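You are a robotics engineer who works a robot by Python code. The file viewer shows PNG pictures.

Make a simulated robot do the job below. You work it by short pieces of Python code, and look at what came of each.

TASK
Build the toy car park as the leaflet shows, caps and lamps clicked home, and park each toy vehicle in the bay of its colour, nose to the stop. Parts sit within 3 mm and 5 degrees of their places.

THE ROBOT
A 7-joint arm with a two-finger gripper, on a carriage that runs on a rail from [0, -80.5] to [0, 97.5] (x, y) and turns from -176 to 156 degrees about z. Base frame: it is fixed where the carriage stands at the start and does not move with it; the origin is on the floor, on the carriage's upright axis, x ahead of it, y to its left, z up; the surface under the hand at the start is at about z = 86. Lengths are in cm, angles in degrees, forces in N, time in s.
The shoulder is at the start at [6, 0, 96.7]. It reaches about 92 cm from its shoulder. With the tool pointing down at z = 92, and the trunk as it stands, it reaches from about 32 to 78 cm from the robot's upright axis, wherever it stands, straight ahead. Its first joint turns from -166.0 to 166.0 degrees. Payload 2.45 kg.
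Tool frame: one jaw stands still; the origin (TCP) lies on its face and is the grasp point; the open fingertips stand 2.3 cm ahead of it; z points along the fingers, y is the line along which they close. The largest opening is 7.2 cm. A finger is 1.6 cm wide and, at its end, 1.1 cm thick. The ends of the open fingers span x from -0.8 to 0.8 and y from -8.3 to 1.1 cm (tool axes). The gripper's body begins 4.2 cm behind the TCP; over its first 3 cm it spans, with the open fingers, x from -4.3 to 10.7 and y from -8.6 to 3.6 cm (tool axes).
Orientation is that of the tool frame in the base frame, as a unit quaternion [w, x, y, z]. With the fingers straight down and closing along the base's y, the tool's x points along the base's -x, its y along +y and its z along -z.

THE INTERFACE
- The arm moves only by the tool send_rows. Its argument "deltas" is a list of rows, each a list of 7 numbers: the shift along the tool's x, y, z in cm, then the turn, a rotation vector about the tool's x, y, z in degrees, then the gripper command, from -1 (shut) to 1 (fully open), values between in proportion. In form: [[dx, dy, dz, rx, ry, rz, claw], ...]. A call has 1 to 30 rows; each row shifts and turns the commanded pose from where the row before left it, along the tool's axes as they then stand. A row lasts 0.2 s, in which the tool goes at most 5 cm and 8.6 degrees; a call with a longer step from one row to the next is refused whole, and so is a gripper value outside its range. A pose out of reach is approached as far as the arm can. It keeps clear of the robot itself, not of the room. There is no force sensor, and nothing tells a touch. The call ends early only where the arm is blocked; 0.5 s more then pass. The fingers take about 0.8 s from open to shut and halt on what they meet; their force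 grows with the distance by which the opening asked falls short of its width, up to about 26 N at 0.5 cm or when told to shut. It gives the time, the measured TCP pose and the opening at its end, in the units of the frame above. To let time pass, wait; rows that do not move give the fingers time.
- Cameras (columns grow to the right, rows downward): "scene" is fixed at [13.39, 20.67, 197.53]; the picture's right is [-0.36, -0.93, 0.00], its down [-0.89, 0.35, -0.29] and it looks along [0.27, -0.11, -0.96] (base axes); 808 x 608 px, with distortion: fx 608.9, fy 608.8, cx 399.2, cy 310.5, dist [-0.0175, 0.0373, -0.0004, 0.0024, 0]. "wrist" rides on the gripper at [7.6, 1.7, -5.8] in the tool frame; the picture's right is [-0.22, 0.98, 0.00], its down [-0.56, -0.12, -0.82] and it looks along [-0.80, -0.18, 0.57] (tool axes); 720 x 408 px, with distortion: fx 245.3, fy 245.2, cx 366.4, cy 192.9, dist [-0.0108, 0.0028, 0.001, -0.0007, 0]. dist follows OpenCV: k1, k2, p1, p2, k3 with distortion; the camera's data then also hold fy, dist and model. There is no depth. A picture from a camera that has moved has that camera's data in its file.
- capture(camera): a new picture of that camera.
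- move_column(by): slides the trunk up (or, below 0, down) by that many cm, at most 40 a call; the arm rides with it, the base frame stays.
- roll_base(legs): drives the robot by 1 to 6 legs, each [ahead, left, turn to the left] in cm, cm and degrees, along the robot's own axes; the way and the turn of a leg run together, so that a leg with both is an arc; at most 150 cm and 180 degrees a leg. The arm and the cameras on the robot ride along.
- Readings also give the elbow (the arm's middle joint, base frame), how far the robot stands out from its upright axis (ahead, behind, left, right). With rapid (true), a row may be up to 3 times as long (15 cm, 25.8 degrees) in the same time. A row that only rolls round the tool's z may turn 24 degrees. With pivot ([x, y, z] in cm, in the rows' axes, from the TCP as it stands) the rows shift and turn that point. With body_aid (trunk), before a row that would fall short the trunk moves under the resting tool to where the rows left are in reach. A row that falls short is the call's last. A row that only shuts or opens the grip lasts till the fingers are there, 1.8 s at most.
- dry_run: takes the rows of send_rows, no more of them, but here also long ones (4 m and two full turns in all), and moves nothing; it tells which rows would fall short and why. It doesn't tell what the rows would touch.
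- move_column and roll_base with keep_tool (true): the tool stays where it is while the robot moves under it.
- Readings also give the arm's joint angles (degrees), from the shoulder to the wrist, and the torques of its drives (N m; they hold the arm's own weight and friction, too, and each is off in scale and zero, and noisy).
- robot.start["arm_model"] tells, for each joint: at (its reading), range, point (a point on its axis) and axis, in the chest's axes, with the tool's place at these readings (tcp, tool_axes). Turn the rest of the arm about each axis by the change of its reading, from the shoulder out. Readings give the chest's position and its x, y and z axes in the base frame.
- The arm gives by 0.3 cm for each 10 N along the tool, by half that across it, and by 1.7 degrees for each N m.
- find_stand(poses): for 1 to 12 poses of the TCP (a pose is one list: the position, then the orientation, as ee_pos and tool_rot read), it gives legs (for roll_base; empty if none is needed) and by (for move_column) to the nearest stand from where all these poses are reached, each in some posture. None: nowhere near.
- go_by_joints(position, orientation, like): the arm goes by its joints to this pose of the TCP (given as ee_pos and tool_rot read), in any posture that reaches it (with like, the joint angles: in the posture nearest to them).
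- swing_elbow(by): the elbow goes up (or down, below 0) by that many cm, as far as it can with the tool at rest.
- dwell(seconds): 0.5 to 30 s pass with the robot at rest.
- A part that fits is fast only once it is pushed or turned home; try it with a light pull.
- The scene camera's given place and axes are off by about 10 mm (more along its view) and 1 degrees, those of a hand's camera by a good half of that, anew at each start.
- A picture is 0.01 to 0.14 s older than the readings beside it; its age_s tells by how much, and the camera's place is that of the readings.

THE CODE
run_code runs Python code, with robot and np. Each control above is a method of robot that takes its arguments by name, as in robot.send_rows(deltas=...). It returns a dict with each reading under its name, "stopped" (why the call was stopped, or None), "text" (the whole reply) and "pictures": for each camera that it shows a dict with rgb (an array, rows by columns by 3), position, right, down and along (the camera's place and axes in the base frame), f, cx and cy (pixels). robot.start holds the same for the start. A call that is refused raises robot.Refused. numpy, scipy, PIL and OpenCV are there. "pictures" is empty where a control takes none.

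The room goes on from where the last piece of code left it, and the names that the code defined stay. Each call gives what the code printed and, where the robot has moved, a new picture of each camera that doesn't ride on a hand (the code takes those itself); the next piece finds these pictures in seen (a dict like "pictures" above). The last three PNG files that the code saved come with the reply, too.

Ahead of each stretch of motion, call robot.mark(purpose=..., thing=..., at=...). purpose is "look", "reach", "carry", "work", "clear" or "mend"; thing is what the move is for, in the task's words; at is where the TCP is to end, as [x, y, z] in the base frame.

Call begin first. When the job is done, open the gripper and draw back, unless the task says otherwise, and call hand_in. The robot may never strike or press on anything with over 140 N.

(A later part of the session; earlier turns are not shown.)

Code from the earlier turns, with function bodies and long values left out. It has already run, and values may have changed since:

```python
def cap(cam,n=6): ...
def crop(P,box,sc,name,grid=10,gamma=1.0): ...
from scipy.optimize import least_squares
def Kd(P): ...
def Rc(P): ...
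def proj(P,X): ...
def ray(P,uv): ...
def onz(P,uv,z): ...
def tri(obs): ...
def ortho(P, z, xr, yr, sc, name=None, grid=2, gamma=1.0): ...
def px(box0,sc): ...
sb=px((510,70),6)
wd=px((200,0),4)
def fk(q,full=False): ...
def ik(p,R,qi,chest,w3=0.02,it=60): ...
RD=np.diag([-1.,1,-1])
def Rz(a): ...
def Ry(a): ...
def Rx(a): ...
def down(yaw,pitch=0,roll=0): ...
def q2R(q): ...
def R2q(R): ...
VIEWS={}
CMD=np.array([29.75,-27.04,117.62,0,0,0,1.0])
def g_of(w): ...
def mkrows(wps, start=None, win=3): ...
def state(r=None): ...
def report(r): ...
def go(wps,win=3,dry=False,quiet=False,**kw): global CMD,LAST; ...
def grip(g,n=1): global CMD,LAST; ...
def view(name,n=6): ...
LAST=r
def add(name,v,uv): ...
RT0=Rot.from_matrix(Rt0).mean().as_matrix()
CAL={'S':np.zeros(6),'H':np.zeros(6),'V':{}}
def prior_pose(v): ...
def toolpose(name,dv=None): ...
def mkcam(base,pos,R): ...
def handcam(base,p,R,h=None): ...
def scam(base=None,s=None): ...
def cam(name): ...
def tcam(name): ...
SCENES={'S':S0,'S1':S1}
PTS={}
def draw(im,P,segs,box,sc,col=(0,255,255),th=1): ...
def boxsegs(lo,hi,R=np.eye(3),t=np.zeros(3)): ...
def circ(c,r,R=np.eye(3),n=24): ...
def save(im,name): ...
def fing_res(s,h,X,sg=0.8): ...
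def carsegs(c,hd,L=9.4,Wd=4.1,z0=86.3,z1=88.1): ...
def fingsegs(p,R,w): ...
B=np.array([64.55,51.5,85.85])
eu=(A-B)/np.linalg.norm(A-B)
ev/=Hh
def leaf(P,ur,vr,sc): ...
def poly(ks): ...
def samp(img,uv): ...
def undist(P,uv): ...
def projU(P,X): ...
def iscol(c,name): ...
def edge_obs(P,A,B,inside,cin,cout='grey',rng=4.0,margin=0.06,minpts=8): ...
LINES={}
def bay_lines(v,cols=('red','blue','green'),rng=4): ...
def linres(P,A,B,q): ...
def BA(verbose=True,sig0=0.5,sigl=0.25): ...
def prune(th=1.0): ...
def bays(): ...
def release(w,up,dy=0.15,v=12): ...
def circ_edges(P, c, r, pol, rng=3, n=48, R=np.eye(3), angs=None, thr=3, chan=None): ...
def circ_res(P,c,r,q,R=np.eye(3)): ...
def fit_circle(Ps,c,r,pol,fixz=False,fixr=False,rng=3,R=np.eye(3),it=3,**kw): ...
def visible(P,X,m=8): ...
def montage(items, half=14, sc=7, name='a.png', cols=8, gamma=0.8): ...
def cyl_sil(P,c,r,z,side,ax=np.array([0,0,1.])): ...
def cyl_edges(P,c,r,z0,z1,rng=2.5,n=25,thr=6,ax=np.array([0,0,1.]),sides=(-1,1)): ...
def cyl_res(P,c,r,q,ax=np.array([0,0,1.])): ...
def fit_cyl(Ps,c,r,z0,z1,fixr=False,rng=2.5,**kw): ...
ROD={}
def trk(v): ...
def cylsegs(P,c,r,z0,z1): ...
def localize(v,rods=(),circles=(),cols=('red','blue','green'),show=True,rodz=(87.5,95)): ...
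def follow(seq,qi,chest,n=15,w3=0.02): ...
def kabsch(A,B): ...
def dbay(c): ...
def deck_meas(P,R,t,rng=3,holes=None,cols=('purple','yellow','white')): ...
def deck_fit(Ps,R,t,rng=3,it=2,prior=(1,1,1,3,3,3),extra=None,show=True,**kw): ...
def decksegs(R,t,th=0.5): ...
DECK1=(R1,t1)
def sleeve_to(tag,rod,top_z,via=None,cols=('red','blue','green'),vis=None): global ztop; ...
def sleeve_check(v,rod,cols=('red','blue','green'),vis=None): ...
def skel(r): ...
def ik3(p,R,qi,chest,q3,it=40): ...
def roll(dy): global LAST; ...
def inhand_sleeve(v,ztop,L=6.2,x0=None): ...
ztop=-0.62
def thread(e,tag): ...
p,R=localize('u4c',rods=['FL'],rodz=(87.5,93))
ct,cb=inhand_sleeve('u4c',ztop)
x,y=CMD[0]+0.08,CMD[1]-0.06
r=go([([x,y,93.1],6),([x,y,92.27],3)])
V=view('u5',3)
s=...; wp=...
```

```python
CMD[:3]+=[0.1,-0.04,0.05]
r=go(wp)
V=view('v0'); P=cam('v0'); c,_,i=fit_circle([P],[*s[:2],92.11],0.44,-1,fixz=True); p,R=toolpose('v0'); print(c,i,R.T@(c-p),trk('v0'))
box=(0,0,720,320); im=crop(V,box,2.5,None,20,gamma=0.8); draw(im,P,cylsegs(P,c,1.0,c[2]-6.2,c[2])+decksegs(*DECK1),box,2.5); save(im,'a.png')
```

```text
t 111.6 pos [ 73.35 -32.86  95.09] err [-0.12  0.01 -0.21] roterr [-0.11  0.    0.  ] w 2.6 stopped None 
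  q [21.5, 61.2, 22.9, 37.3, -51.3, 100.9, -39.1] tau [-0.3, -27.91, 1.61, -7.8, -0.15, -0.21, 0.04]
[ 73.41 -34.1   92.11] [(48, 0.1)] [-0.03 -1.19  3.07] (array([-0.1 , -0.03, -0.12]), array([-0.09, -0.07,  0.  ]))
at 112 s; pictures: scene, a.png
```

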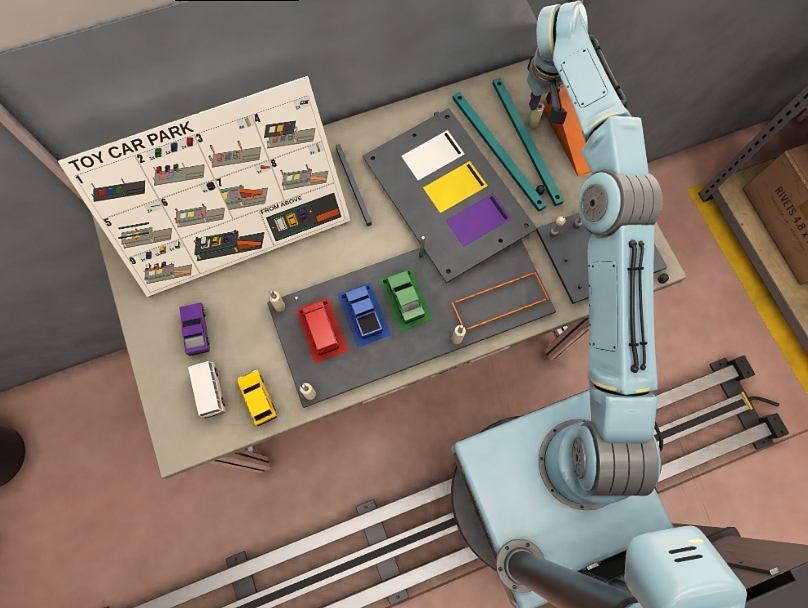

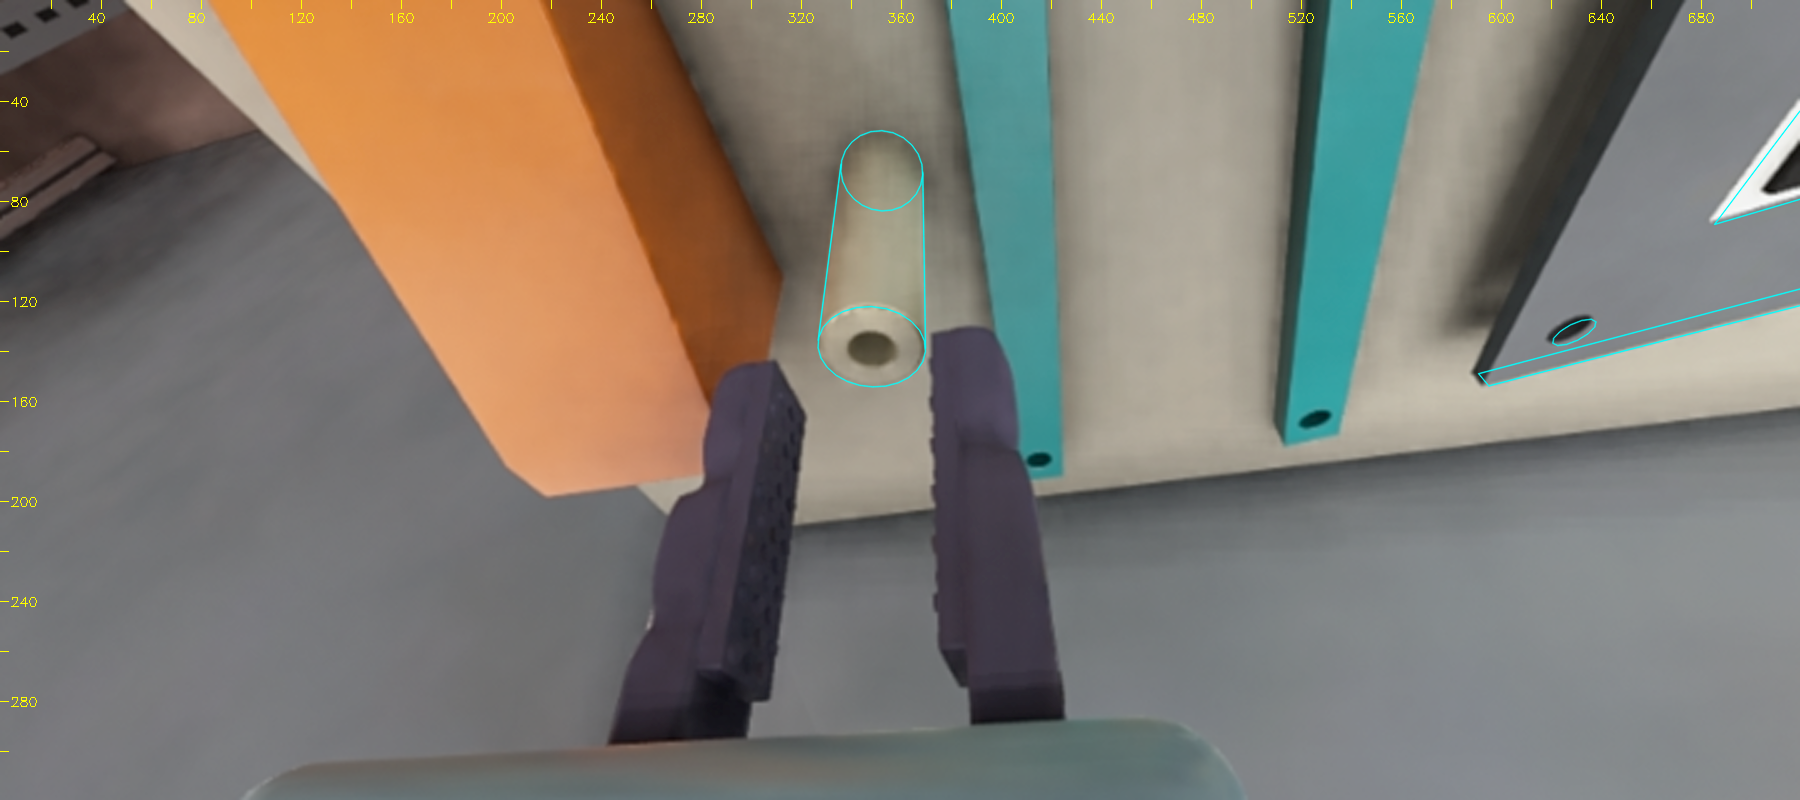

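```python
CMD[:3]+=[-0.1,-0.03,-0.1]
r=go([([CMD[0]+0.02,CMD[1]-0.07,CMD[2]-3.69],7)]); r=grip(-1)
def sleeve_check(v,rod,cols=('red','blue','green'),vis=None):
    V=view(v); p,R=localize(v,rods=vis or [rod],rodz=(87.8,93),cols=cols); ct,cb=inhand_sleeve(v,ztop)
    e=(p+R@cb)[:2]-ROD[rod]; print('bottom at',p+R@cb,'top',p+R@ct,'rod',ROD[rod],'err',e)
    box=(290,0,420,230); im=crop(V,box,6,None,20,gamma=0.8); P=cam(v); draw(im,P,cylsegs(P,ROD[rod],0.39,86.72,95.6)+bays(),box,6); draw(im,tcam(v),circ(cb,1.0)+circ(ct,0.44),box,6,(255,0,255)); save(im,'a.png'); return e
e=sleeve_to('v','FR',92.11)
```

```text
t 113.2 pos [ 73.32 -32.91  91.47] err [-0.07  0.06 -0.04] roterr [-0.11 -0.11  0.11] w 2.6 stopped None 
  q [22.5, 62.2, 23.6, 42.3, -49.3, 93.7, -34.8] tau [-0.49, -28.32, 2.18, -7.61, -0.18, -0.19, 0.01]
t 114.0 pos [ 73.32 -32.9   91.48] err [-0.07  0.07 -0.03] roterr [-0.11 -0.11  0.11] w 1.89 stopped None 
  q [22.5, 62.2, 23.6, 42.3, -49.3, 93.7, -34.7] tau [-0.63, -27.91, 1.85, -7.89, -0.19, -0.13, 0.01]
top [ 0.03 -1.   -0.64] [(44, 0.33)] bottom [-0.02 -0.96  5.56] [(24, 0.12)]
t 117.7 pos [ 53.56   0.57 101.76] err [-0.05  0.09  0.1 ] roterr [ 0.   -0.11  0.  ] w 1.89 stopped None 
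  q [6.0, 26.9, 33.9, 95.4, -37.2, 73.8, 12.1] tau [-1.15, -16.59, 1.94, -7.31, -0.2, -0.08, 0.05]
v3 lines 0 rods [46] circ [] dv [ 0.01 -0.02 -0.   -0.01 -0.01  0.  ] sd [0.06 0.03 0.06 0.09 0.1  0.1 ] track [0.01 0.12 0.13] [ 0.02 -0.14 -0.01] rms 0.3
top [-0.   -0.92 -0.64] [(48, 0.55)] bottom [-0.06 -0.97  5.56] [(29, 0.07)]
bottom at [53.69 -0.37 96.23] top [ 53.62  -0.33 102.43] rod [53.59 -0.49] err [0.11 0.13]
at 118 s; pictures: scene, a.png
```

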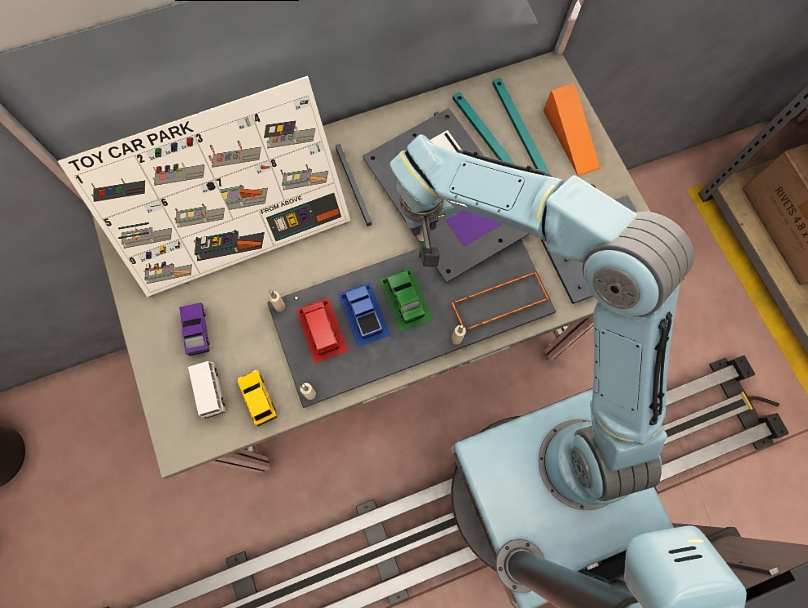

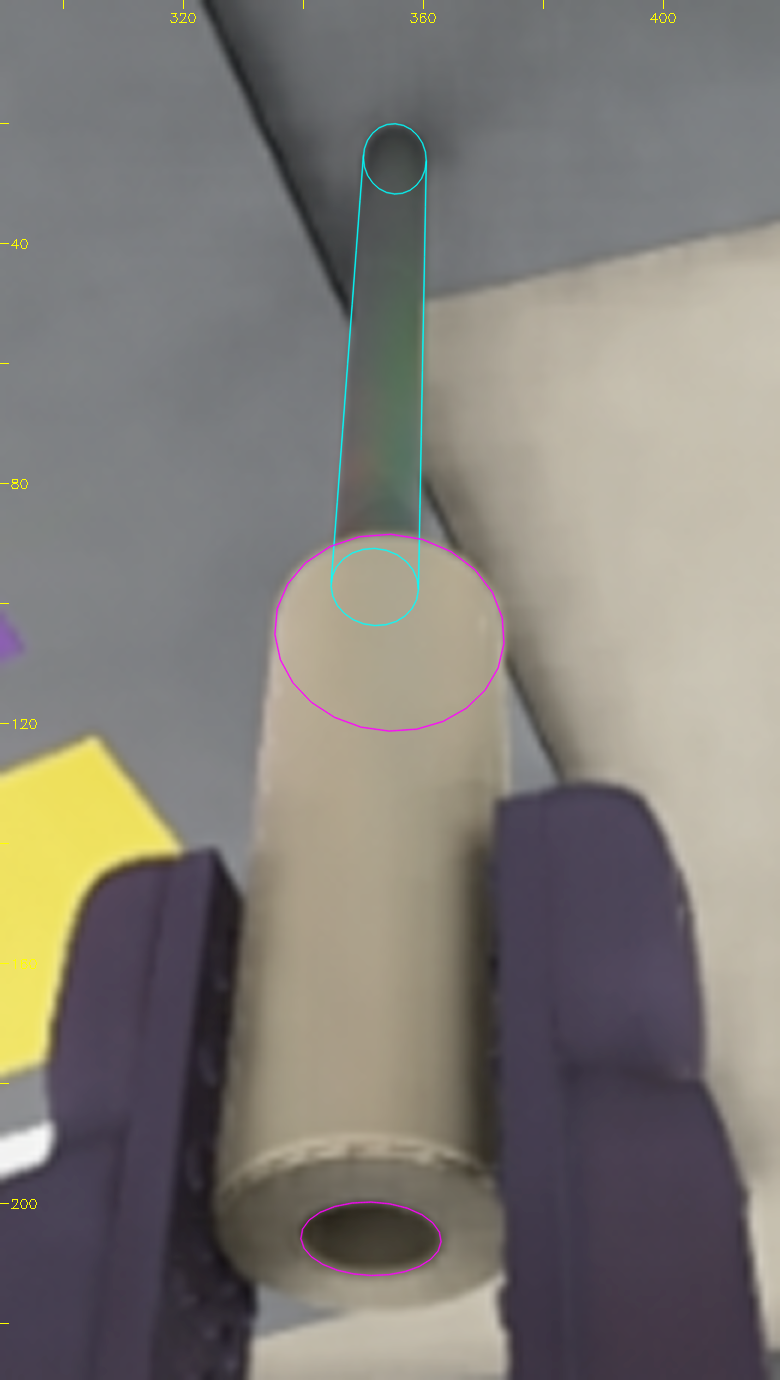

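```python
def localize(v,rods=(),circles=(),cols=('red','blue','green'),show=True,rodz=(87.5,95),deck=None,dholes=None,dcols=('purple','yellow','white'),lines=()):
    CAL['V'].pop(v,None)
    for it in range(2):
        bay_lines(v,cols,rng=4 if it==0 else 2.5); P=cam(v)
        L=[(PTS[a],PTS[b],q,n) for (vv,a,b),(q,n) in LINES.items() if vv==v]
        for A,B,ins,ci,co in lines:
            o=edge_obs(P,A,B,ins,ci,co,rng=4 if it==0 else 2.5)
            if o: L.append((A,B,*o))
        Q=[(ROD[k],cyl_edges(P,ROD[k],0.39,*rodz,rng=3 if it==0 else 1.5)) for k in rods]
        Cq=[(c,r,circ_edges(P,c,r,pol,3 if it==0 else 1.5),np.eye(3)) for c,r,pol in circles]
        if deck:
            R_,t_=deck; Ld,Cd=deck_meas(P,R_,t_,4 if it==0 else 2.5,holes=dholes,cols=dcols)
            L+=[(R_@a+t_,R_@b+t_,q,n) for a,b,q,n,_ in Ld]; Cq+=[(R_@c+t_,r,q,R_) for c,r,q,_ in Cd]
        def fn(d):
            P=handcam(VIEWS[v],*toolpose(v,d))
            return np.concatenate([linres(P,a,b,q)/(0.25*max(1,np.sqrt(30/n))) for a,b,q,n in L]+[cyl_res(P,c,0.39,q)/0.8 for c,q in Q]+[circ_res(P,c,r,q,R_)/0.8 for c,r,q,R_ in Cq]+[d/np.array([.06,.06,.06,.1,.1,.1])])
        s=least_squares(fn,CAL['V'].get(v,np.zeros(6)),loss='cauchy',f_scale=2); CAL['V'][v]=s.x
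    sd=np.sqrt(np.diag(np.linalg.inv(s.jac.T@s.jac)))
    if show: print(v,'lines',len(L),'rods',[len(q) for c,q in Q],'circ',[len(c[2]) for c in Cq],'dv',s.x,'sd',sd.round(3),'track',*trk(v),'rms',np.sqrt(np.mean(s.fun**2)).round(2))
    return toolpose(v)
p,R=localize('v3',rods=['FR'],rodz=(87.8,93),deck=DECK1); ct,cb=inhand_sleeve('v3',ztop); e=(p+R@cb)[:2]-ROD['FR']; print(p+R@cb,e)
for v in('t0','v0','u0','u3'): localize(v,deck=DECK1)
print(fit_cyl([cam('v3')],ROD['FR'],0.39,90,93.5,fixr=True))
```

```text
v3 lines 9 rods [45] circ [24, 24] dv [-0.04 -0.02  0.06  0.08  0.01  0.01] sd [0.03 0.02 0.03 0.09 0.07 0.06] track [-0.04  0.12  0.19] [ 0.11 -0.12 -0.01] rms 0.88
top [-0.   -0.92 -0.64] [(48, 0.55)] bottom [-0.06 -0.97  5.56] [(29, 0.07)]
[53.64 -0.36 96.29] [0.05 0.13]
t0 lines 13 rods [] circ [24, 23, 24, 24] dv [ 0.04  0.04  0.02  0.05  0.03 -0.06] sd [0.03 0.03 0.03 0.05 0.04 0.06] track [-0.07 -0.07 -0.01] [ 0.07 -0.13 -0.02] rms 0.64
v0 lines 2 rods [] circ [24] dv [ 0.01  0.04  0.1   0.04 -0.06  0.03] sd [0.04 0.05 0.05 0.1  0.1  0.09] track [-0.08  0.01 -0.03] [-0.05 -0.13  0.03] rms 0.44
u0 lines 10 rods [] circ [24, 24, 24] dv [ 0.07 -0.    0.02 -0.1   0.   -0.04] sd [0.04 0.04 0.04 0.07 0.05 0.06] track [-0.14  0.07 -0.18] [-0.   -0.16 -0.11] rms 0.67
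u3 lines 15 rods [] circ [24, 24, 24] dv [-0.08  0.03  0.02  0.02  0.01 -0.09] sd [0.02 0.02 0.04 0.06 0.05 0.03] track [ 0.1  -0.01  0.23] [ 0.08 -0.03 -0.27] rms 1.53
(array([53.55, -0.48]), np.float64(0.39000020970781063), [(47, -0.0, 0.05)])
at 118 s; pictures: none, as the robot has not moved
```

```python
CMD[2]+=0.15
x,y,z=CMD[0]-0.04,CMD[1]-0.12,CMD[2]
r=go([([x,y,z-0.3],1.0,40,0.3),([x,y,z-1.35],2)])
V=view('v4',4); p,R=localize('v4',rods=['FR'],rodz=(87.8,93),deck=DECK1); ct,cb=inhand_sleeve('v4',ztop); print(p+R@cb,ROD['FR'])
if (p+R@cb)[2]<95.15:
    r=go([([x,y,93.1],7),([x,y,92.27],3)])
    V=view('v5',3); crop(V,(100,0,620,300),2.5,'a.png',20,gamma=0.8)
    if r['ee_pos'][2]-CMD[2]<0.25:
        robot.mark(purpose='clear',thing='sleeve',at=[x,y,99.5])
        go(release(2.6,7.2),win=2); V=view('v6',3)
```

```text
t 119.3 pos [ 53.58   0.32 100.33] err [ 0.01 -0.04 -0.13] roterr [0. 0. 0.] w 1.89 stopped None 
  q [7.2, 28.1, 35.6, 96.9, -38.2, 71.7, 14.1] tau [-0.78, -17.86, 1.89, -7.46, -0.37, -0.24, 0.05]
v4 lines 9 rods [45] circ [24, 24, 24] dv [-0.05  0.07  0.06  0.09  0.03  0.  ] sd [0.02 0.02 0.03 0.09 0.06 0.05] track [-0.04  0.09  0.01] [ 0.13 -0.04  0.01] rms 0.78
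top [-0.   -0.93 -0.64] [(48, 0.48)] bottom [-0.06 -0.96  5.56] [(30, 0.07)]
[53.6  -0.5  94.91] [53.59 -0.49]
t 121.3 pos [53.54  0.43 92.35] err [-0.03  0.07  0.08] roterr [-0.11 -0.11  0.11] w 1.89 stopped None 
  q [4.9, 33.9, 32.3, 103.0, -38.6, 58.2, 22.5] tau [-0.34, -16.02, 1.57, -6.19, -0.37, -0.36, -0.03]
t 123.7 pos [53.5   0.61 99.46] err [-0.07  0.1  -0.01] roterr [ 0.   -0.11  0.  ] w 2.57 stopped None 
  q [5.8, 28.4, 33.8, 97.7, -37.2, 69.7, 14.7] tau [-0.6, -17.05, 2.36, -7.05, -0.19, -0.09, 0.0]
at 124 s; pictures: scene, a.png
```

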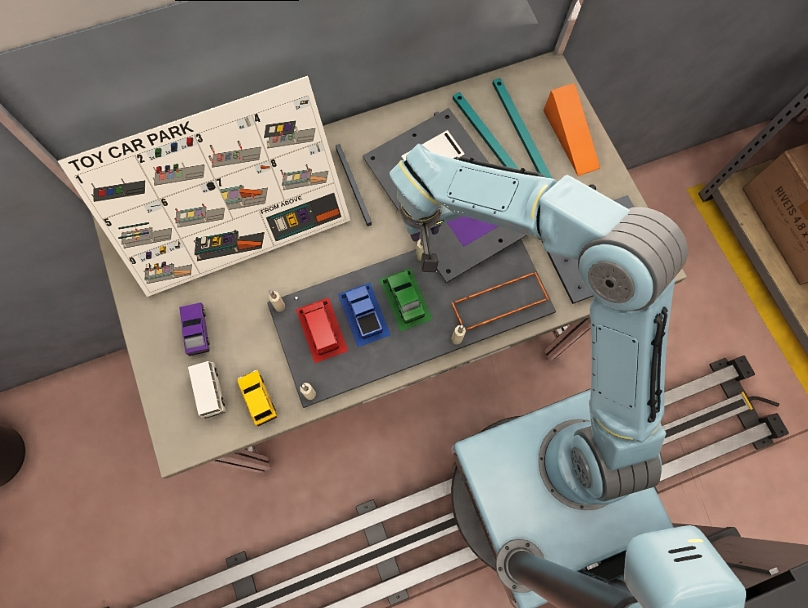

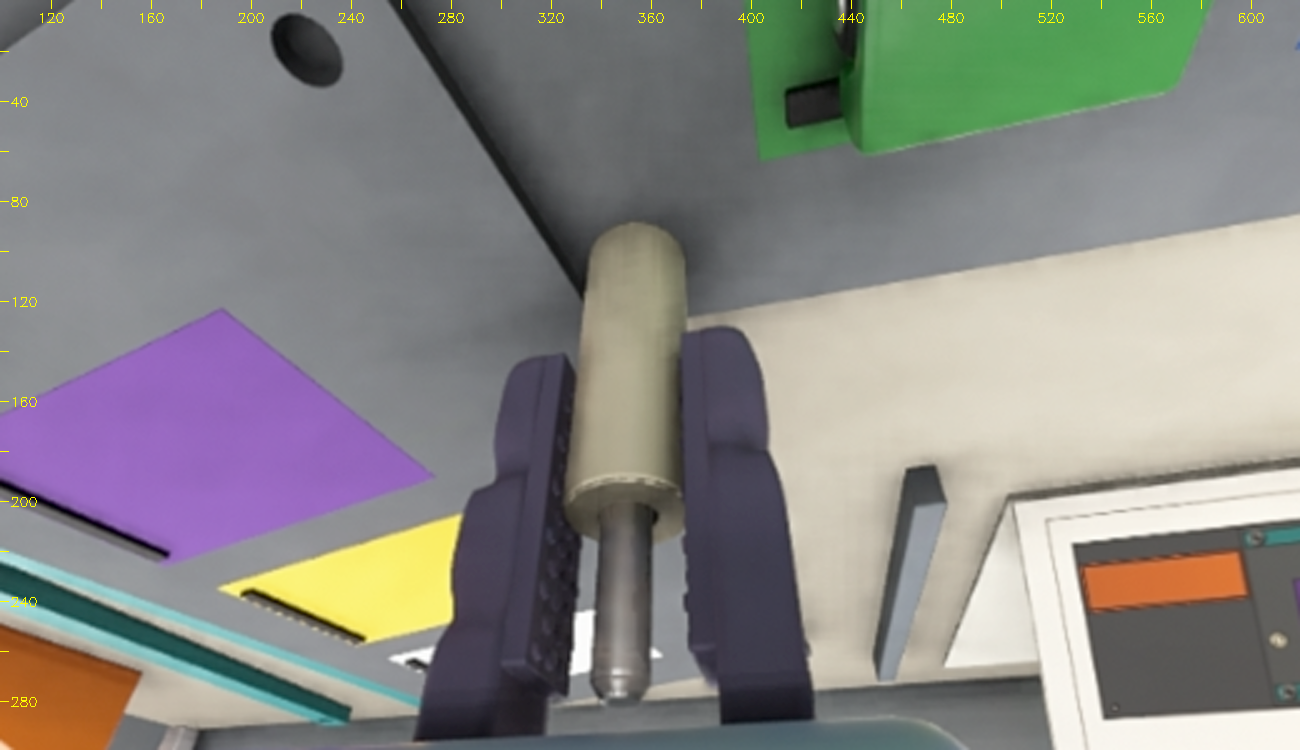

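```python
ims=[ortho(cam(v),86.72,(32,56),(-35,-12),36,None,1) for v in('t0','w0')]
save(np.hstack(ims),'a.png')
SCENES['S5']=cap('scene',8)
R1,t1=DECK1
for X,Y in((-10.5,-16.2),(0,-16.2),(5,-16.2),(8,-16.2),(10.5,-16.2),(10.5,16.2),(-10.5,16.2)): print(X,Y,R1@np.array([X,Y,-0.5])+t1)
ft=px((0,0),2.5)
for nm,ob in {'lamp1top':[('t0',ft(837,633)),('u0',ft(1717,432)),('w0',wd(783,520)),('S',sb(308,898))],'lamp2top':[('u0',ft(1452,462)),('w0',wd(653,544)),('S',sb(456,848))],
 'pin5':[('t0',ft(789,377)),('u0',ft(1746,20)),('w0',wd(752,297))],'pin6':[('t0',ft(636,402)),('u0',ft(1452,81)),('w0',wd(619,325))],
 'frameFR':[('t0',ft(1030,326)),('w0',wd(950,248)),('s0',ft(95,70))][:2],'frameNR':[('t0',ft(1008,121)),('w0',wd(955,73))]}.items():
    print(nm,*tri([(cam(v),uv) for v,uv in ob]))
```

```text
-10.5 -16.2 [46.56 -3.   86.94]
0 -16.2 [ 48.38 -13.33  87.53]
5 -16.2 [ 49.25 -18.24  87.81]
8 -16.2 [ 49.77 -21.19  87.98]
10.5 -16.2 [ 50.2  -23.65  88.13]
10.5 16.2 [ 82.11 -18.05  87.83]
-10.5 16.2 [78.47  2.6  86.64]
lamp1top [ 48.62 -26.7   93.16] [array([-0.1, -1. ]), array([0.1, 0.7]), array([-0.1,  0.6]), array([0.1, 0.7])]
lamp2top [ 48.66 -31.9   93.09] [array([-0. ,  0.1]), array([ 0.1, -0.1]), array([-0. ,  0.2])]
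pin5 [ 42.73 -26.69  87.27] [array([0.1, 0.3]), array([-0.1, -0.4]), array([0.2, 0.6])]
pin6 [ 42.7 -31.9  87.3] [array([0.2, 0.4]), array([-0.1, -0.4]), array([0.1, 0.5])]
frameFR [ 42.5  -19.32  87.01] [array([-0.2, -0.1]), array([0.3, 0.1])]
frameNR [ 36.56 -19.41  87.43] [array([0.1, 0.2]), array([-0.3, -0.4])]
at 124 s; pictures: a.png
```

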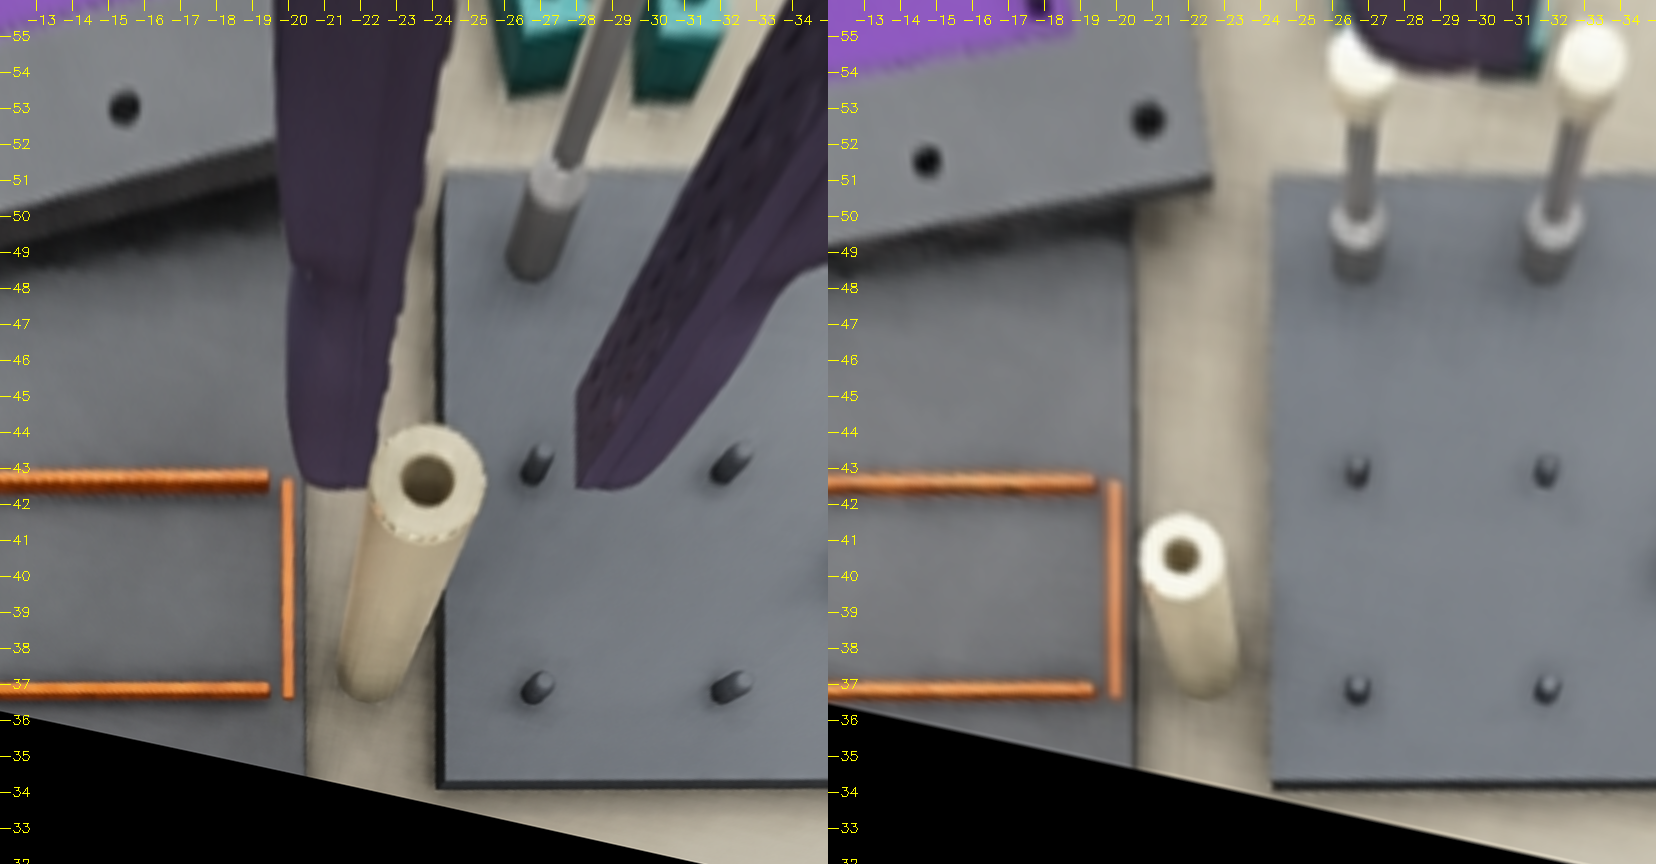

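```python
def side(yaw,th,phi): return np.array([yaw,phi,90-th],float)   # yaw 90: fingers along +x
print(down(*side(90,25,5)).T)
def boxpts(lo,hi,n=0.5):
    g=[np.linspace(a,b,max(2,int((b-a)/n)+1)) for a,b in zip(lo,hi)]; X=np.stack(np.meshgrid(*g,indexing='ij'),-1).reshape(-1,3)
    m=((X==np.array(lo))|(X==np.array(hi))).any(1); return X[m]
def gripper_pts(w):
    G={'ffinger':np.vstack([boxpts((-.8,0,0.2),(.8,1.15,2.3),.4),boxpts((-.8,0,-4.2),(.8,1.5,0.2),.4)]),'mfinger':np.vstack([boxpts((-.8,-w-1.15,0.2),(.8,-w,2.3),.4),boxpts((-.8,-w-1.5,-4.2),(.8,-w,0.2),.4)]),
       'housing':boxpts((-4.3,-8.6,-9),(2.7,2.6,-4.2)),'camera':boxpts((-1.3,-1.3,-2.6),(1.3,1.3,0),.4)@RT0.T+np.array([7.6,1.7,-5.8]),'stalk':boxpts((2.7,0.5,-10),(8,2.7,-6.5))}
    a=np.linspace(0,2*np.pi,30); G['flange']=np.array([[4.3*np.cos(t),4.3*np.sin(t),z] for t in a for z in np.arange(-15,-7.1,0.8)])
    u=np.random.RandomState(0).randn(900,3); G['wrist']=6*u/np.linalg.norm(u,axis=1)[:,None]+[0,0,-18.16]
    return G
def sdbox(X,lo,hi):
    c=(np.array(lo)+hi)/2; h=(np.array(hi)-lo)/2; q=np.abs(X-c)-h; return np.linalg.norm(np.maximum(q,0),axis=1)+np.minimum(q.max(1),0)
def sdcyl(X,c,r,z0,z1):
    q=np.c_[np.linalg.norm(X[:,:2]-np.array(c[:2]),axis=1)-r,np.abs(X[:,2]-(z0+z1)/2)-(z1-z0)/2]; return np.linalg.norm(np.maximum(q,0),axis=1)+np.minimum(q.max(1),0)
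OBST={'table':lambda X:sdbox(X,(30.5,-47,80),(89,58,85.92)),'plate':lambda X:sdbox(X,(33.9,-20.45,85),(55.2,30.5,86.72)),'holder':lambda X:sdbox(X,(34.3,-44.9,85),(51.2,-24.3,86.74)),
 'frame':lambda X:np.min([sdbox(X,(42.3,-19.5,86),(42.7,-2.5,87.12)),sdbox(X,(36.5,-19.5,86),(36.9,-2.5,87.12)),sdbox(X,(36.5,-20.1,86),(42.7,-19.7,87.12)),sdbox(X,(36.5,-2.4,86),(42.7,-2.0,87.12))],0),
 'pins':lambda X:np.min([sdcyl(X,(x,y),.35,86,87.35) for x in(36.7,42.7) for y in(-26.7,-31.9,-37.1,-42.3)],0),
 'lamps':lambda X:np.min([sdcyl(X,(48.65,y),.95,86,93.3) for y in(-26.7,-31.9)],0),'capH':lambda X:sdcyl(X,(40.3,-36.3),.95,86,88.4),
 'rods':lambda X:np.min([np.minimum(sdcyl(X,c,.4,86,95.7),sdcyl(X,c,1.0,86,92.92)) for c in ROD.values()],0),'cars':lambda X:np.minimum(sdbox(X,(41.7,3.3,86),(51.1,16.2,90.6)),sdbox(X,(41.7,20.3,86),(51.1,24.7,91.3))),
 'leaflet':lambda X:sdbox((X-B)@np.array([eu,ev,np.cross(eu,ev)]).T,(0,0,-.4),(41.9,30.3,.3))}
def clear(path,extra=None,th=1.0,skip=(),obst=None):
    worst={}
    for i,c in enumerate(path):
        R=down(*c[3:6]); G=gripper_pts((c[6]+1)*3.6 if c[6]>-1 else 0.5)
        if extra: G.update(extra)
        for g,X in G.items():
            W_=X@R.T+c[:3]
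            for o,fn in (obst or OBST).items():
                if (g,o) in skip: continue
                d=fn(W_).min()
                if d<th and d<worst.get((g,o),(9,))[0]: worst[(g,o)]=(round(d,2),i)
    print(worst)
def tipwp(T,e,g): R=down(*e); return [*(np.array(T)-R@np.array([0,0,2.3])),*e,g]
GO=g_of(2.6)
A0=tipwp((45.5,-21.65,98),side(90,25,4),GO); A1=tipwp((48.3,-21.65,88.0),side(90,25,4),GO); A2=tipwp((51.4,-21.65,87.15),side(90,25,4),GO)
A3=tipwp((51.75,-21.6,92.05),side(97,8,5.5),GO); A4=tipwp((53.6,-12.4,90.8),side(100,8,5.5),GO)
rows,out=mkrows([(A1,8),(A2,3),(A3,4),(A4,4)],start=A0); clear(out)
KEY=[A0,A1,A2,A3,A4,[49,-16,101,100,0,90],[45,-5,101,140,0,90],[44.56,0.5,98,180,0,90],[44.56,0.5,93.9,180,0,88],[44.56,-6,93,180,0,84]]
for dz in(-10,-14,-18,-24):
  for br in(-1,1):
    ch=np.array([0,-14.85,96.7+dz]); o=[]
    for kp in KEY:
        best=None
        for q5 in(-90,0,90,180):
            q,e=ik3(kp[:3],down(*kp[3:6]),[0,30,0,130,q5,br*90,0],ch,0)
            if e<0.01 and np.sign(q[5])==br: best=q;break
        o.append(best)
    print('dz',dz,'br',br,[None if q is None else q[[1,3,4,5,6]].round(0).astype(int).tolist() for q in o])
```

```text
[[-0.   -1.    0.09]
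 [-0.42 -0.08 -0.9 ]
 [ 0.91 -0.04 -0.42]]
{('ffinger', 'plate'): (np.float64(0.44), 11), ('ffinger', 'table'): (np.float64(0.28), 11), ('housing', 'frame'): (np.float64(0.58), 9), ('housing', 'plate'): (np.float64(0.67), 11), ('flange', 'frame'): (np.float64(0.69), 12), ('camera', 'pins'): (np.float64(0.99), 12), ('camera', 'lamps'): (np.float64(0.77), 23), ('wrist', 'plate'): (np.float64(0.93), 30)}
dz -10 br -1 [[-10, 146, -27, -28, -62], [10, 152, -1, -55, -74], [14, 147, 0, -54, -75], [15, 148, -5, -80, -65], [18, 148, 11, -81, -70], [3, 147, -2, -73, -59], [5, 144, -36, -88, -37], [21, 127, -57, -113, -21], [25, 128, -59, -110, -28], [26, 126, -69, -111, -27]]
dz -10 br 1 [[-10, 146, 139, 28, 104], [10, 152, 150, 55, 77], [14, 147, 152, 54, 76], [15, 148, 130, 80, 69], [18, 148, 145, 81, 64], [3, 147, 137, 73, 81], [5, 144, 92, 88, 91], [21, 127, 50, 113, 86], [25, 128, 50, 110, 81], [26, 126, 39, 111, 81]]
dz -14 br -1 [[-14, 141, -46, -20, -46], [2, 149, -8, -43, -73], [7, 145, -5, -44, -74], [8, 146, -11, -69, -64], [11, 146, 7, -70, -71], [-3, 143, -8, -62, -58], [0, 140, -41, -83, -30], [16, 124, -56, -113, -13], [20, 126, -59, -110, -21], [21, 124, -67, -113, -19]]
dz -14 br 1 [[-14, 141, 124, 20, 124], [2, 149, 149, 43, 85], [7, 145, 152, 44, 83], [8, 146, 131, 69, 78], [11, 146, 148, 70, 70], [-3, 143, 138, 62, 89], [0, 140, 91, 83, 102], [16, 124, 50, 113, 92], [20, 126, 50, 110, 88], [21, 124, 38, 113, 87]]
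dz -18 br -1 [[-17, 136, -75, -16, -18], [-4, 145, -17, -32, -69], [1, 141, -13, -33, -72], [2, 143, -17, -60, -61], [4, 143, 2, -59, -72], [-7, 139, -15, -52, -55], [-4, 136, -46, -79, -23], [12, 121, -55, -114, -6], [16, 124, -58, -111, -14], [17, 122, -65, -116, -11]]
dz -18 br 1 [[-17, 136, 97, 16, 154], [-4, 145, 146, 32, 95], [1, 141, 150, 33, 91], [2, 143, 131, 60, 87], [4, 143, 150, 59, 76], [-7, 139, 138, 52, 97], [-4, 136, 90, 79, 112], [12, 121, 50, 114, 99], [16, 124, 49, 111, 94], [17, 122, 37, 116, 92]]
dz -24 br -1 [[-20, 126, -120, -19, 29], [-10, 138, -40, -19, -52], [-5, 135, -31, -20, -59], [-5, 136, -29, -47, -53], [-3, 137, -7, -43, -71], [-12, 131, -27, -40, -48], [-9, 128, -53, -74, -12], [8, 115, -54, -115, 5], [10, 119, -57, -112, -2], [11, 117, -62, -119, 1]]
dz -24 br 1 [[-20, 127, 51, 19, -160], [-10, 138, 131, 19, 119], [-5, 135, 139, 20, 110], [-5, 136, 127, 47, 102], [-3, 137, 151, 43, 86], [-12, 131, 133, 40, 111], [-9, 128, 86, 74, 126], [8, 115, 50, 115, 109], [10, 119, 49, 112, 104], [11, 117, 36, 119, 100]]
at 124 s; pictures: none, as the robot has not moved
```

```python
BY=-42; ch=np.array([0,BY,96.7])
A0=tipwp((43.5,-21.65,102),side(90,25,4),GO)
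for q3 in(0,-15,15):
    o=[]
    for kp in [A0]+KEY[1:]:
        q,e=ik3(kp[:3],down(*kp[3:6]),[-30,30,0,130,40,-80,-60],ch,q3); o.append(q.round(0).astype(int).tolist())
    print(q3,o)
qT,e=ik3(A0[:3],down(*A0[3:6]),[-30,30,0,130,40,-80,-60],ch,0)
qS,e=ik([53.6,-26.6,104],RD,LAST['joint angles'],ch,w3=0)
for s_ in np.linspace(0,1,11):
    q=qS*(1-s_)+qT*s_; p,R=fk(q); p=p+ch; X=np.vstack(list(gripper_pts(2.6).values()))@R.T+p
    print(p,R[:,2],'low',X[:,2].min().round(1),'clear',min(fn(X).min() for fn in OBST.values()).round(1))
```

```text
0 [[-48, 7, 0, 143, 82, -57, -110], [-41, 33, 0, 143, 65, -73, -78], [-38, 35, 0, 138, 62, -71, -80], [-35, 36, 0, 143, 59, -97, -66], [-44, 41, 0, 130, 62, -89, -75], [-42, 27, 0, 138, 61, -92, -71], [-40, 28, 0, 135, 15, -87, -62], [-32, 39, 0, 116, -33, -92, -41], [-32, 43, 0, 116, -32, -92, -45], [-25, 41, 0, 122, -40, -92, -47]]
-15 [[-62, 7, -15, 143, 81, -55, -110], [-54, 34, -15, 143, 60, -66, -73], [-50, 36, -15, 138, 56, -64, -74], [-48, 37, -15, 143, 56, -92, -61], [-56, 42, -15, 130, 59, -82, -69], [-55, 27, -15, 138, 58, -87, -67], [-53, 29, -15, 135, 15, -88, -54], [-44, 40, -15, 116, -25, -102, -32], [-44, 44, -15, 116, -24, -103, -35], [-37, 42, -15, 122, -32, -104, -38]]
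15 [[-34, 7, 15, 143, 84, -59, -111], [-29, 34, 15, 143, 70, -80, -81], [-26, 36, 15, 138, 66, -78, -84], [-23, 37, 15, 143, 62, -103, -72], [-32, 42, 15, 130, 64, -96, -80], [-30, 27, 15, 138, 63, -97, -75], [-28, 29, 15, 135, 15, -85, -70], [-21, 40, 15, 116, -39, -82, -50], [-21, 44, 15, 116, -39, -82, -54], [-13, 42, 15, 122, -47, -81, -55]]
[ 53.6 -26.6 104. ] [ 0.  0. -1.] low 101.7 clear 9.0
[ 52.01 -21.54 102.6 ] [ 0.06  0.13 -0.99] low 99.8 clear 7.3
[ 50.38 -17.12 101.69] [ 0.12  0.26 -0.96] low 98.7 clear 8.4
[ 48.89 -13.57 101.21] [ 0.2   0.37 -0.91] low 98.3 clear 10.3
[ 47.68 -11.08 101.08] [ 0.3   0.45 -0.85] low 98.5 clear 10.5
[ 46.76  -9.81 101.17] [ 0.41  0.48 -0.78] low 98.8 clear 10.0
[ 46.04  -9.85 101.4 ] [ 0.54  0.47 -0.7 ] low 98.2 clear 10.5
[ 45.35 -11.18 101.69] [ 0.66  0.4  -0.63] low 98.0 clear 10.6
[ 44.47 -13.73 102.03] [ 0.77  0.29 -0.56] low 98.7 clear 10.8
[ 43.21 -17.29 102.43] [ 0.86  0.14 -0.5 ] low 100.2 clear 11.3
[ 41.42 -21.58 102.97] [ 0.91 -0.03 -0.42] low 100.9 clear 9.8
at 124 s; pictures: none, as the robot has not moved
```

```python
robot.mark(purpose='reach',thing='deck',at=[float(v) for v in A2[:3]])
r=go([([52,1.5,104],14)])
roll(-29.5)
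ch=np.array(LAST['chest position']); qT,e=ik3(A0[:3],down(*A0[3:6]),[-30,30,0,130,40,-80,-60],ch,0); print(qT)
r=robot.go_by_joints(position=[float(v) for v in A0[:3]],orientation=[float(v) for v in R2q(down(*A0[3:6]))],like=[float(v) for v in qT]); LAST=r; CMD=np.array(A0,float); report(r)
V=view('d0'); crop(V,(0,0,720,408),2.2,'a.png',20,gamma=0.8)
```

```text
t 124.8 pos [ 52.11   1.56 103.94] err [ 0.11  0.06 -0.06] roterr [-0.11 -0.11  0.11] w 2.57 stopped None 
  q [6.6, 24.5, 36.5, 95.6, -37.5, 76.8, 12.4] tau [-0.83, -15.77, 2.06, -7.62, -0.15, -0.01, -0.01]
t: 127.0 | ee_pos: [52.05, -27.62, 103.87] | tool_rot: [0.0, 0.0, 1.0, 0.0] | gripper_width: 2.57 | joint angles: [6.6, 24.5, 36.5, 95.7, -37.4, 76.8, 12.4] | joint torques: [-0.32, -16.51, 2.12, -7.39, -0.12, -0.04, 0.01] | elbow: [25.67, -43.83, 132.44] | trunk travel left (down, up): [-45.0, 14.0] | robot x, y, heading: [-0.04, -44.36, -0.3] | stands out: [57.2, 22.8, 162.6, 57.4] | chest position: [0.02, -44.06, 96.72] | chest axes: [[1.0, -0.0023, -0.0001], [0.0023, 1.0, 0.0], [0.0001, 0.0, 1.0]]
t 127.0 pos [ 52.05 -27.62 103.87] err [ 0.05  0.12 -0.13] roterr [0. 0. 0.] w 2.57 stopped None 
  q [6.6, 24.5, 36.5, 95.7, -37.4, 76.8, 12.4] tau [-0.32, -16.51, 2.12, -7.39, -0.12, -0.04, 0.01]
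[ -50.57    8.36    0.    140.33   86.08  -57.99 -111.64]
t 131.6 pos [ 41.42 -21.61 103.13] err [ 0.   -0.03  0.16] roterr [0.25 0.04 0.3 ] w 2.57 stopped None 
  q [-48.6, 8.1, 2.2, 140.3, 85.9, -58.1, -111.7] tau [-0.54, -9.95, -0.72, -6.12, -0.51, -1.01, 0.01]
at 132 s; pictures: scene, a.png
```

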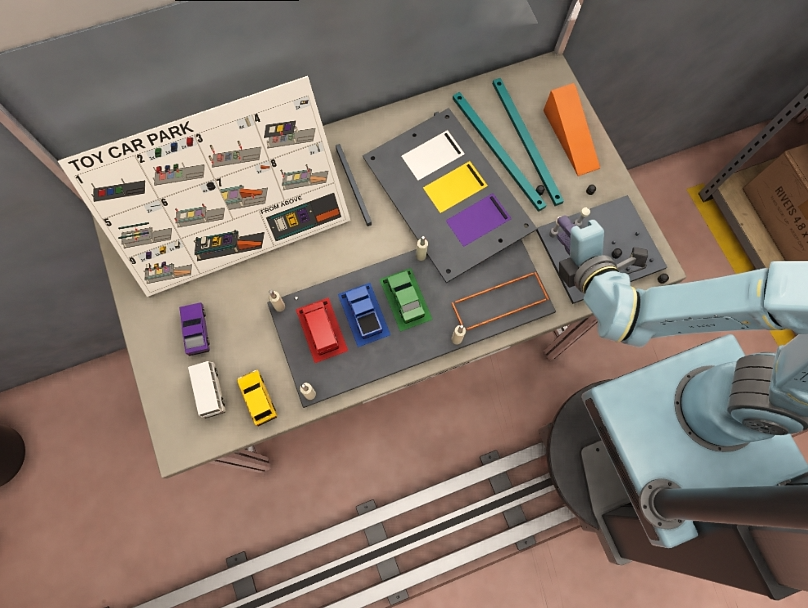

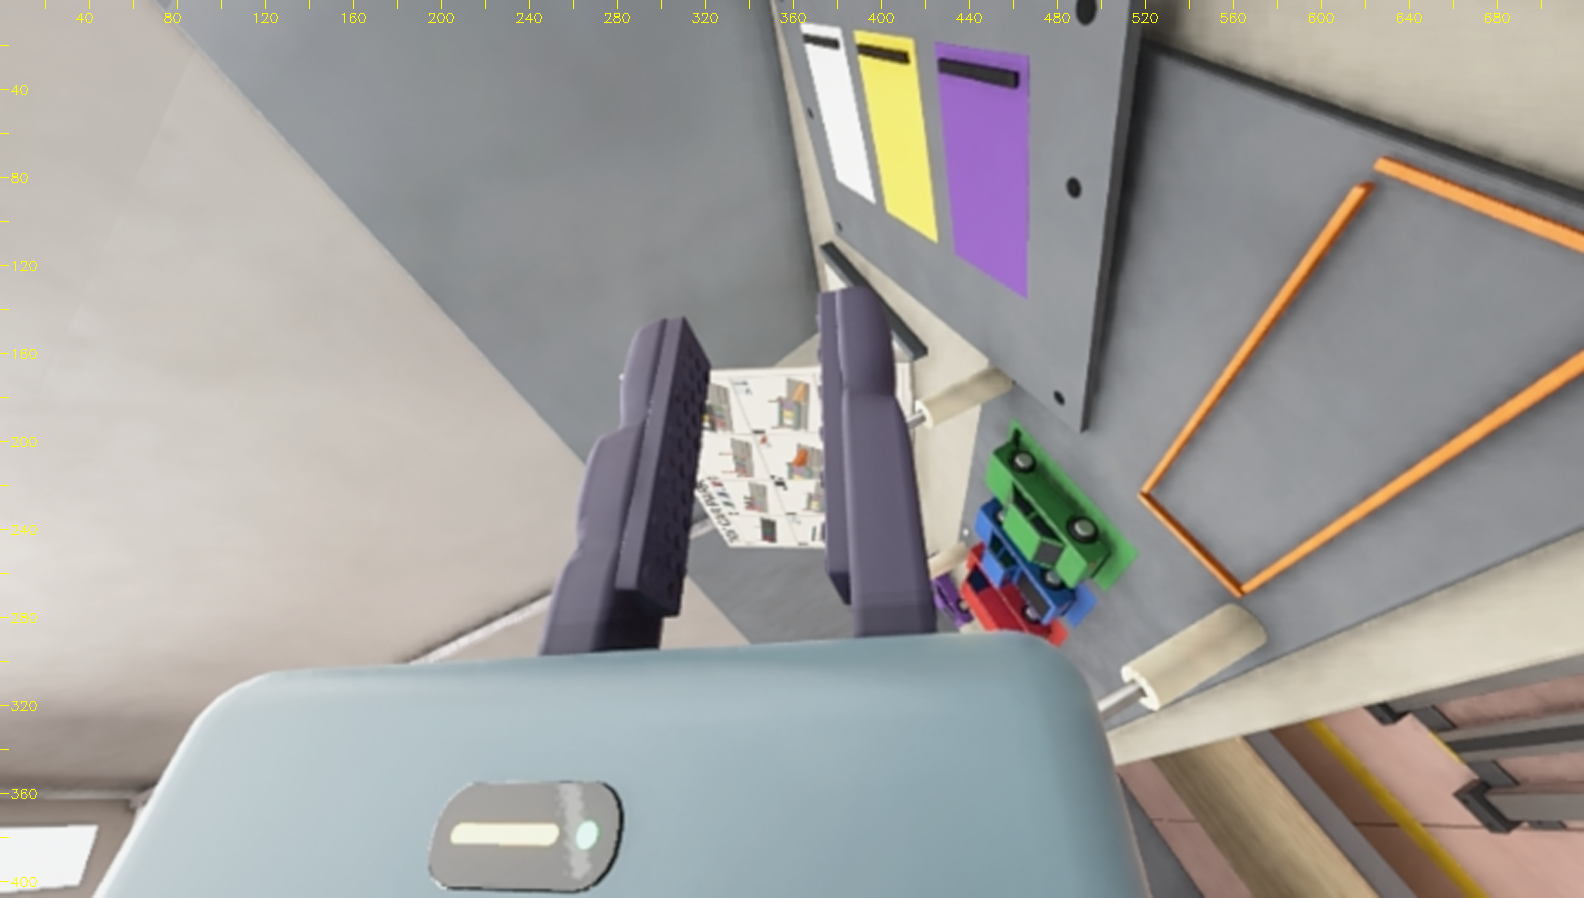

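```python
p,R=localize('d0',deck=DECK1,rods=[])
SCENES['S6']=cap('scene',8); P=cam('S6'); box=(540,190,690,350); im=crop(P,box,8,None,0,gamma=0.8)
draw(im,P,boxsegs((-4.3,-8.6,-9),(2.7,2.6,-4.2),R,p)+boxsegs((-1.3,-1.3,-2.6),(1.3,1.3,0),R@RT0,p+R@np.array([7.6,1.7,-5.8]))+fingsegs(p,R,2.6)+circ(p+R@[0,0,-9],4.3,R)+circ(p+R@[0,0,-18.16],6,Rc(P)),box,8,(255,0,255)); save(im,'a.png')
print(deck_fit([cam('S6')],*DECK1)[1])
```

```text
d0 lines 15 rods [] circ [24, 23, 24, 23] dv [-0.01 -0.06 -0.08  0.09 -0.02  0.01] sd [0.03 0.03 0.03 0.07 0.04 0.05] track [ 0.   -0.07  0.03] [ 0.38 -0.    0.31] rms 0.7
deck t [ 64.29 -10.47  88.  ] rpy [ -0.85  -3.66 -80.09] sd [0.07 0.04 0.15 0.22 0.2  0.08] rms 0.55 [(12, 6)]
[ 64.29 -10.47  88.  ]
at 132 s; pictures: a.png
```

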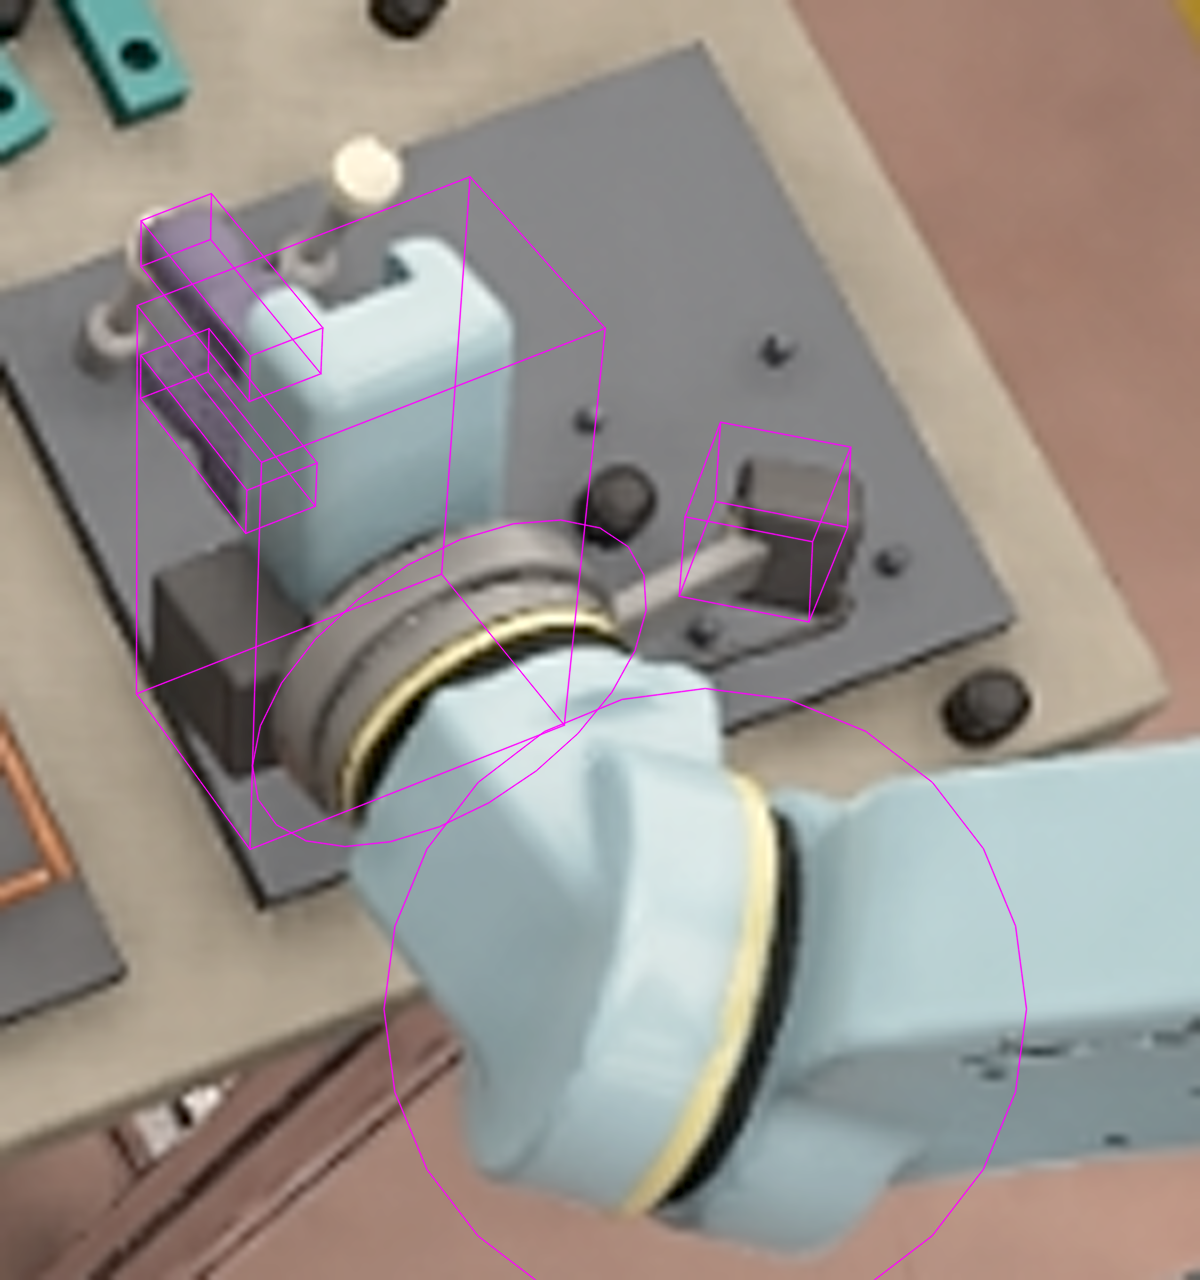

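```python
A01=tipwp((46.3,-21.62,90.5),side(90,25,4),GO); A1=tipwp((48.5,-21.62,87.95),side(90,25,4),GO)
wp=[(A01,12),(A1,4)]
rows,out=go(wp,dry=True); clear(out)
r=go(wp)
V=view('d1'); p,R=localize('d1',deck=DECK1,rods=[]); print('tip',p+R@[0,0,2.3])
box=(200,0,560,300); im=crop(V,box,4,None,20,gamma=0.7); draw(im,cam('d1'),decksegs(*DECK1)+boxsegs((33.9,-20.45,85.92),(55.2,30.5,86.72)),box,4); save(im,'a.png')
```

```text
12 rows every row is in reach
{('ffinger', 'plate'): (np.float64(0.46), 11), ('ffinger', 'table'): (np.float64(0.93), 11)}
t 134.4 pos [ 46.35 -21.46  88.83] err [-0.07  0.09 -0.09] roterr [0.36 0.15 0.27] w 2.57 stopped None 
  q [-44.3, 33.6, -0.5, 139.8, 67.3, -70.9, -79.7] tau [-0.29, -16.43, -1.23, -2.94, -0.22, -1.01, -0.04]
d1 lines 8 rods [] circ [20, 19] dv [ 0.07 -0.11  0.04  0.05  0.01 -0.04] sd [0.09 0.1  0.02 0.07 0.06 0.11] track [-0.01 -0.03 -0.01] [0.41 0.16 0.19] rms 0.91
tip [ 48.49 -21.64  87.94]
at 134 s; pictures: scene, a.png
```

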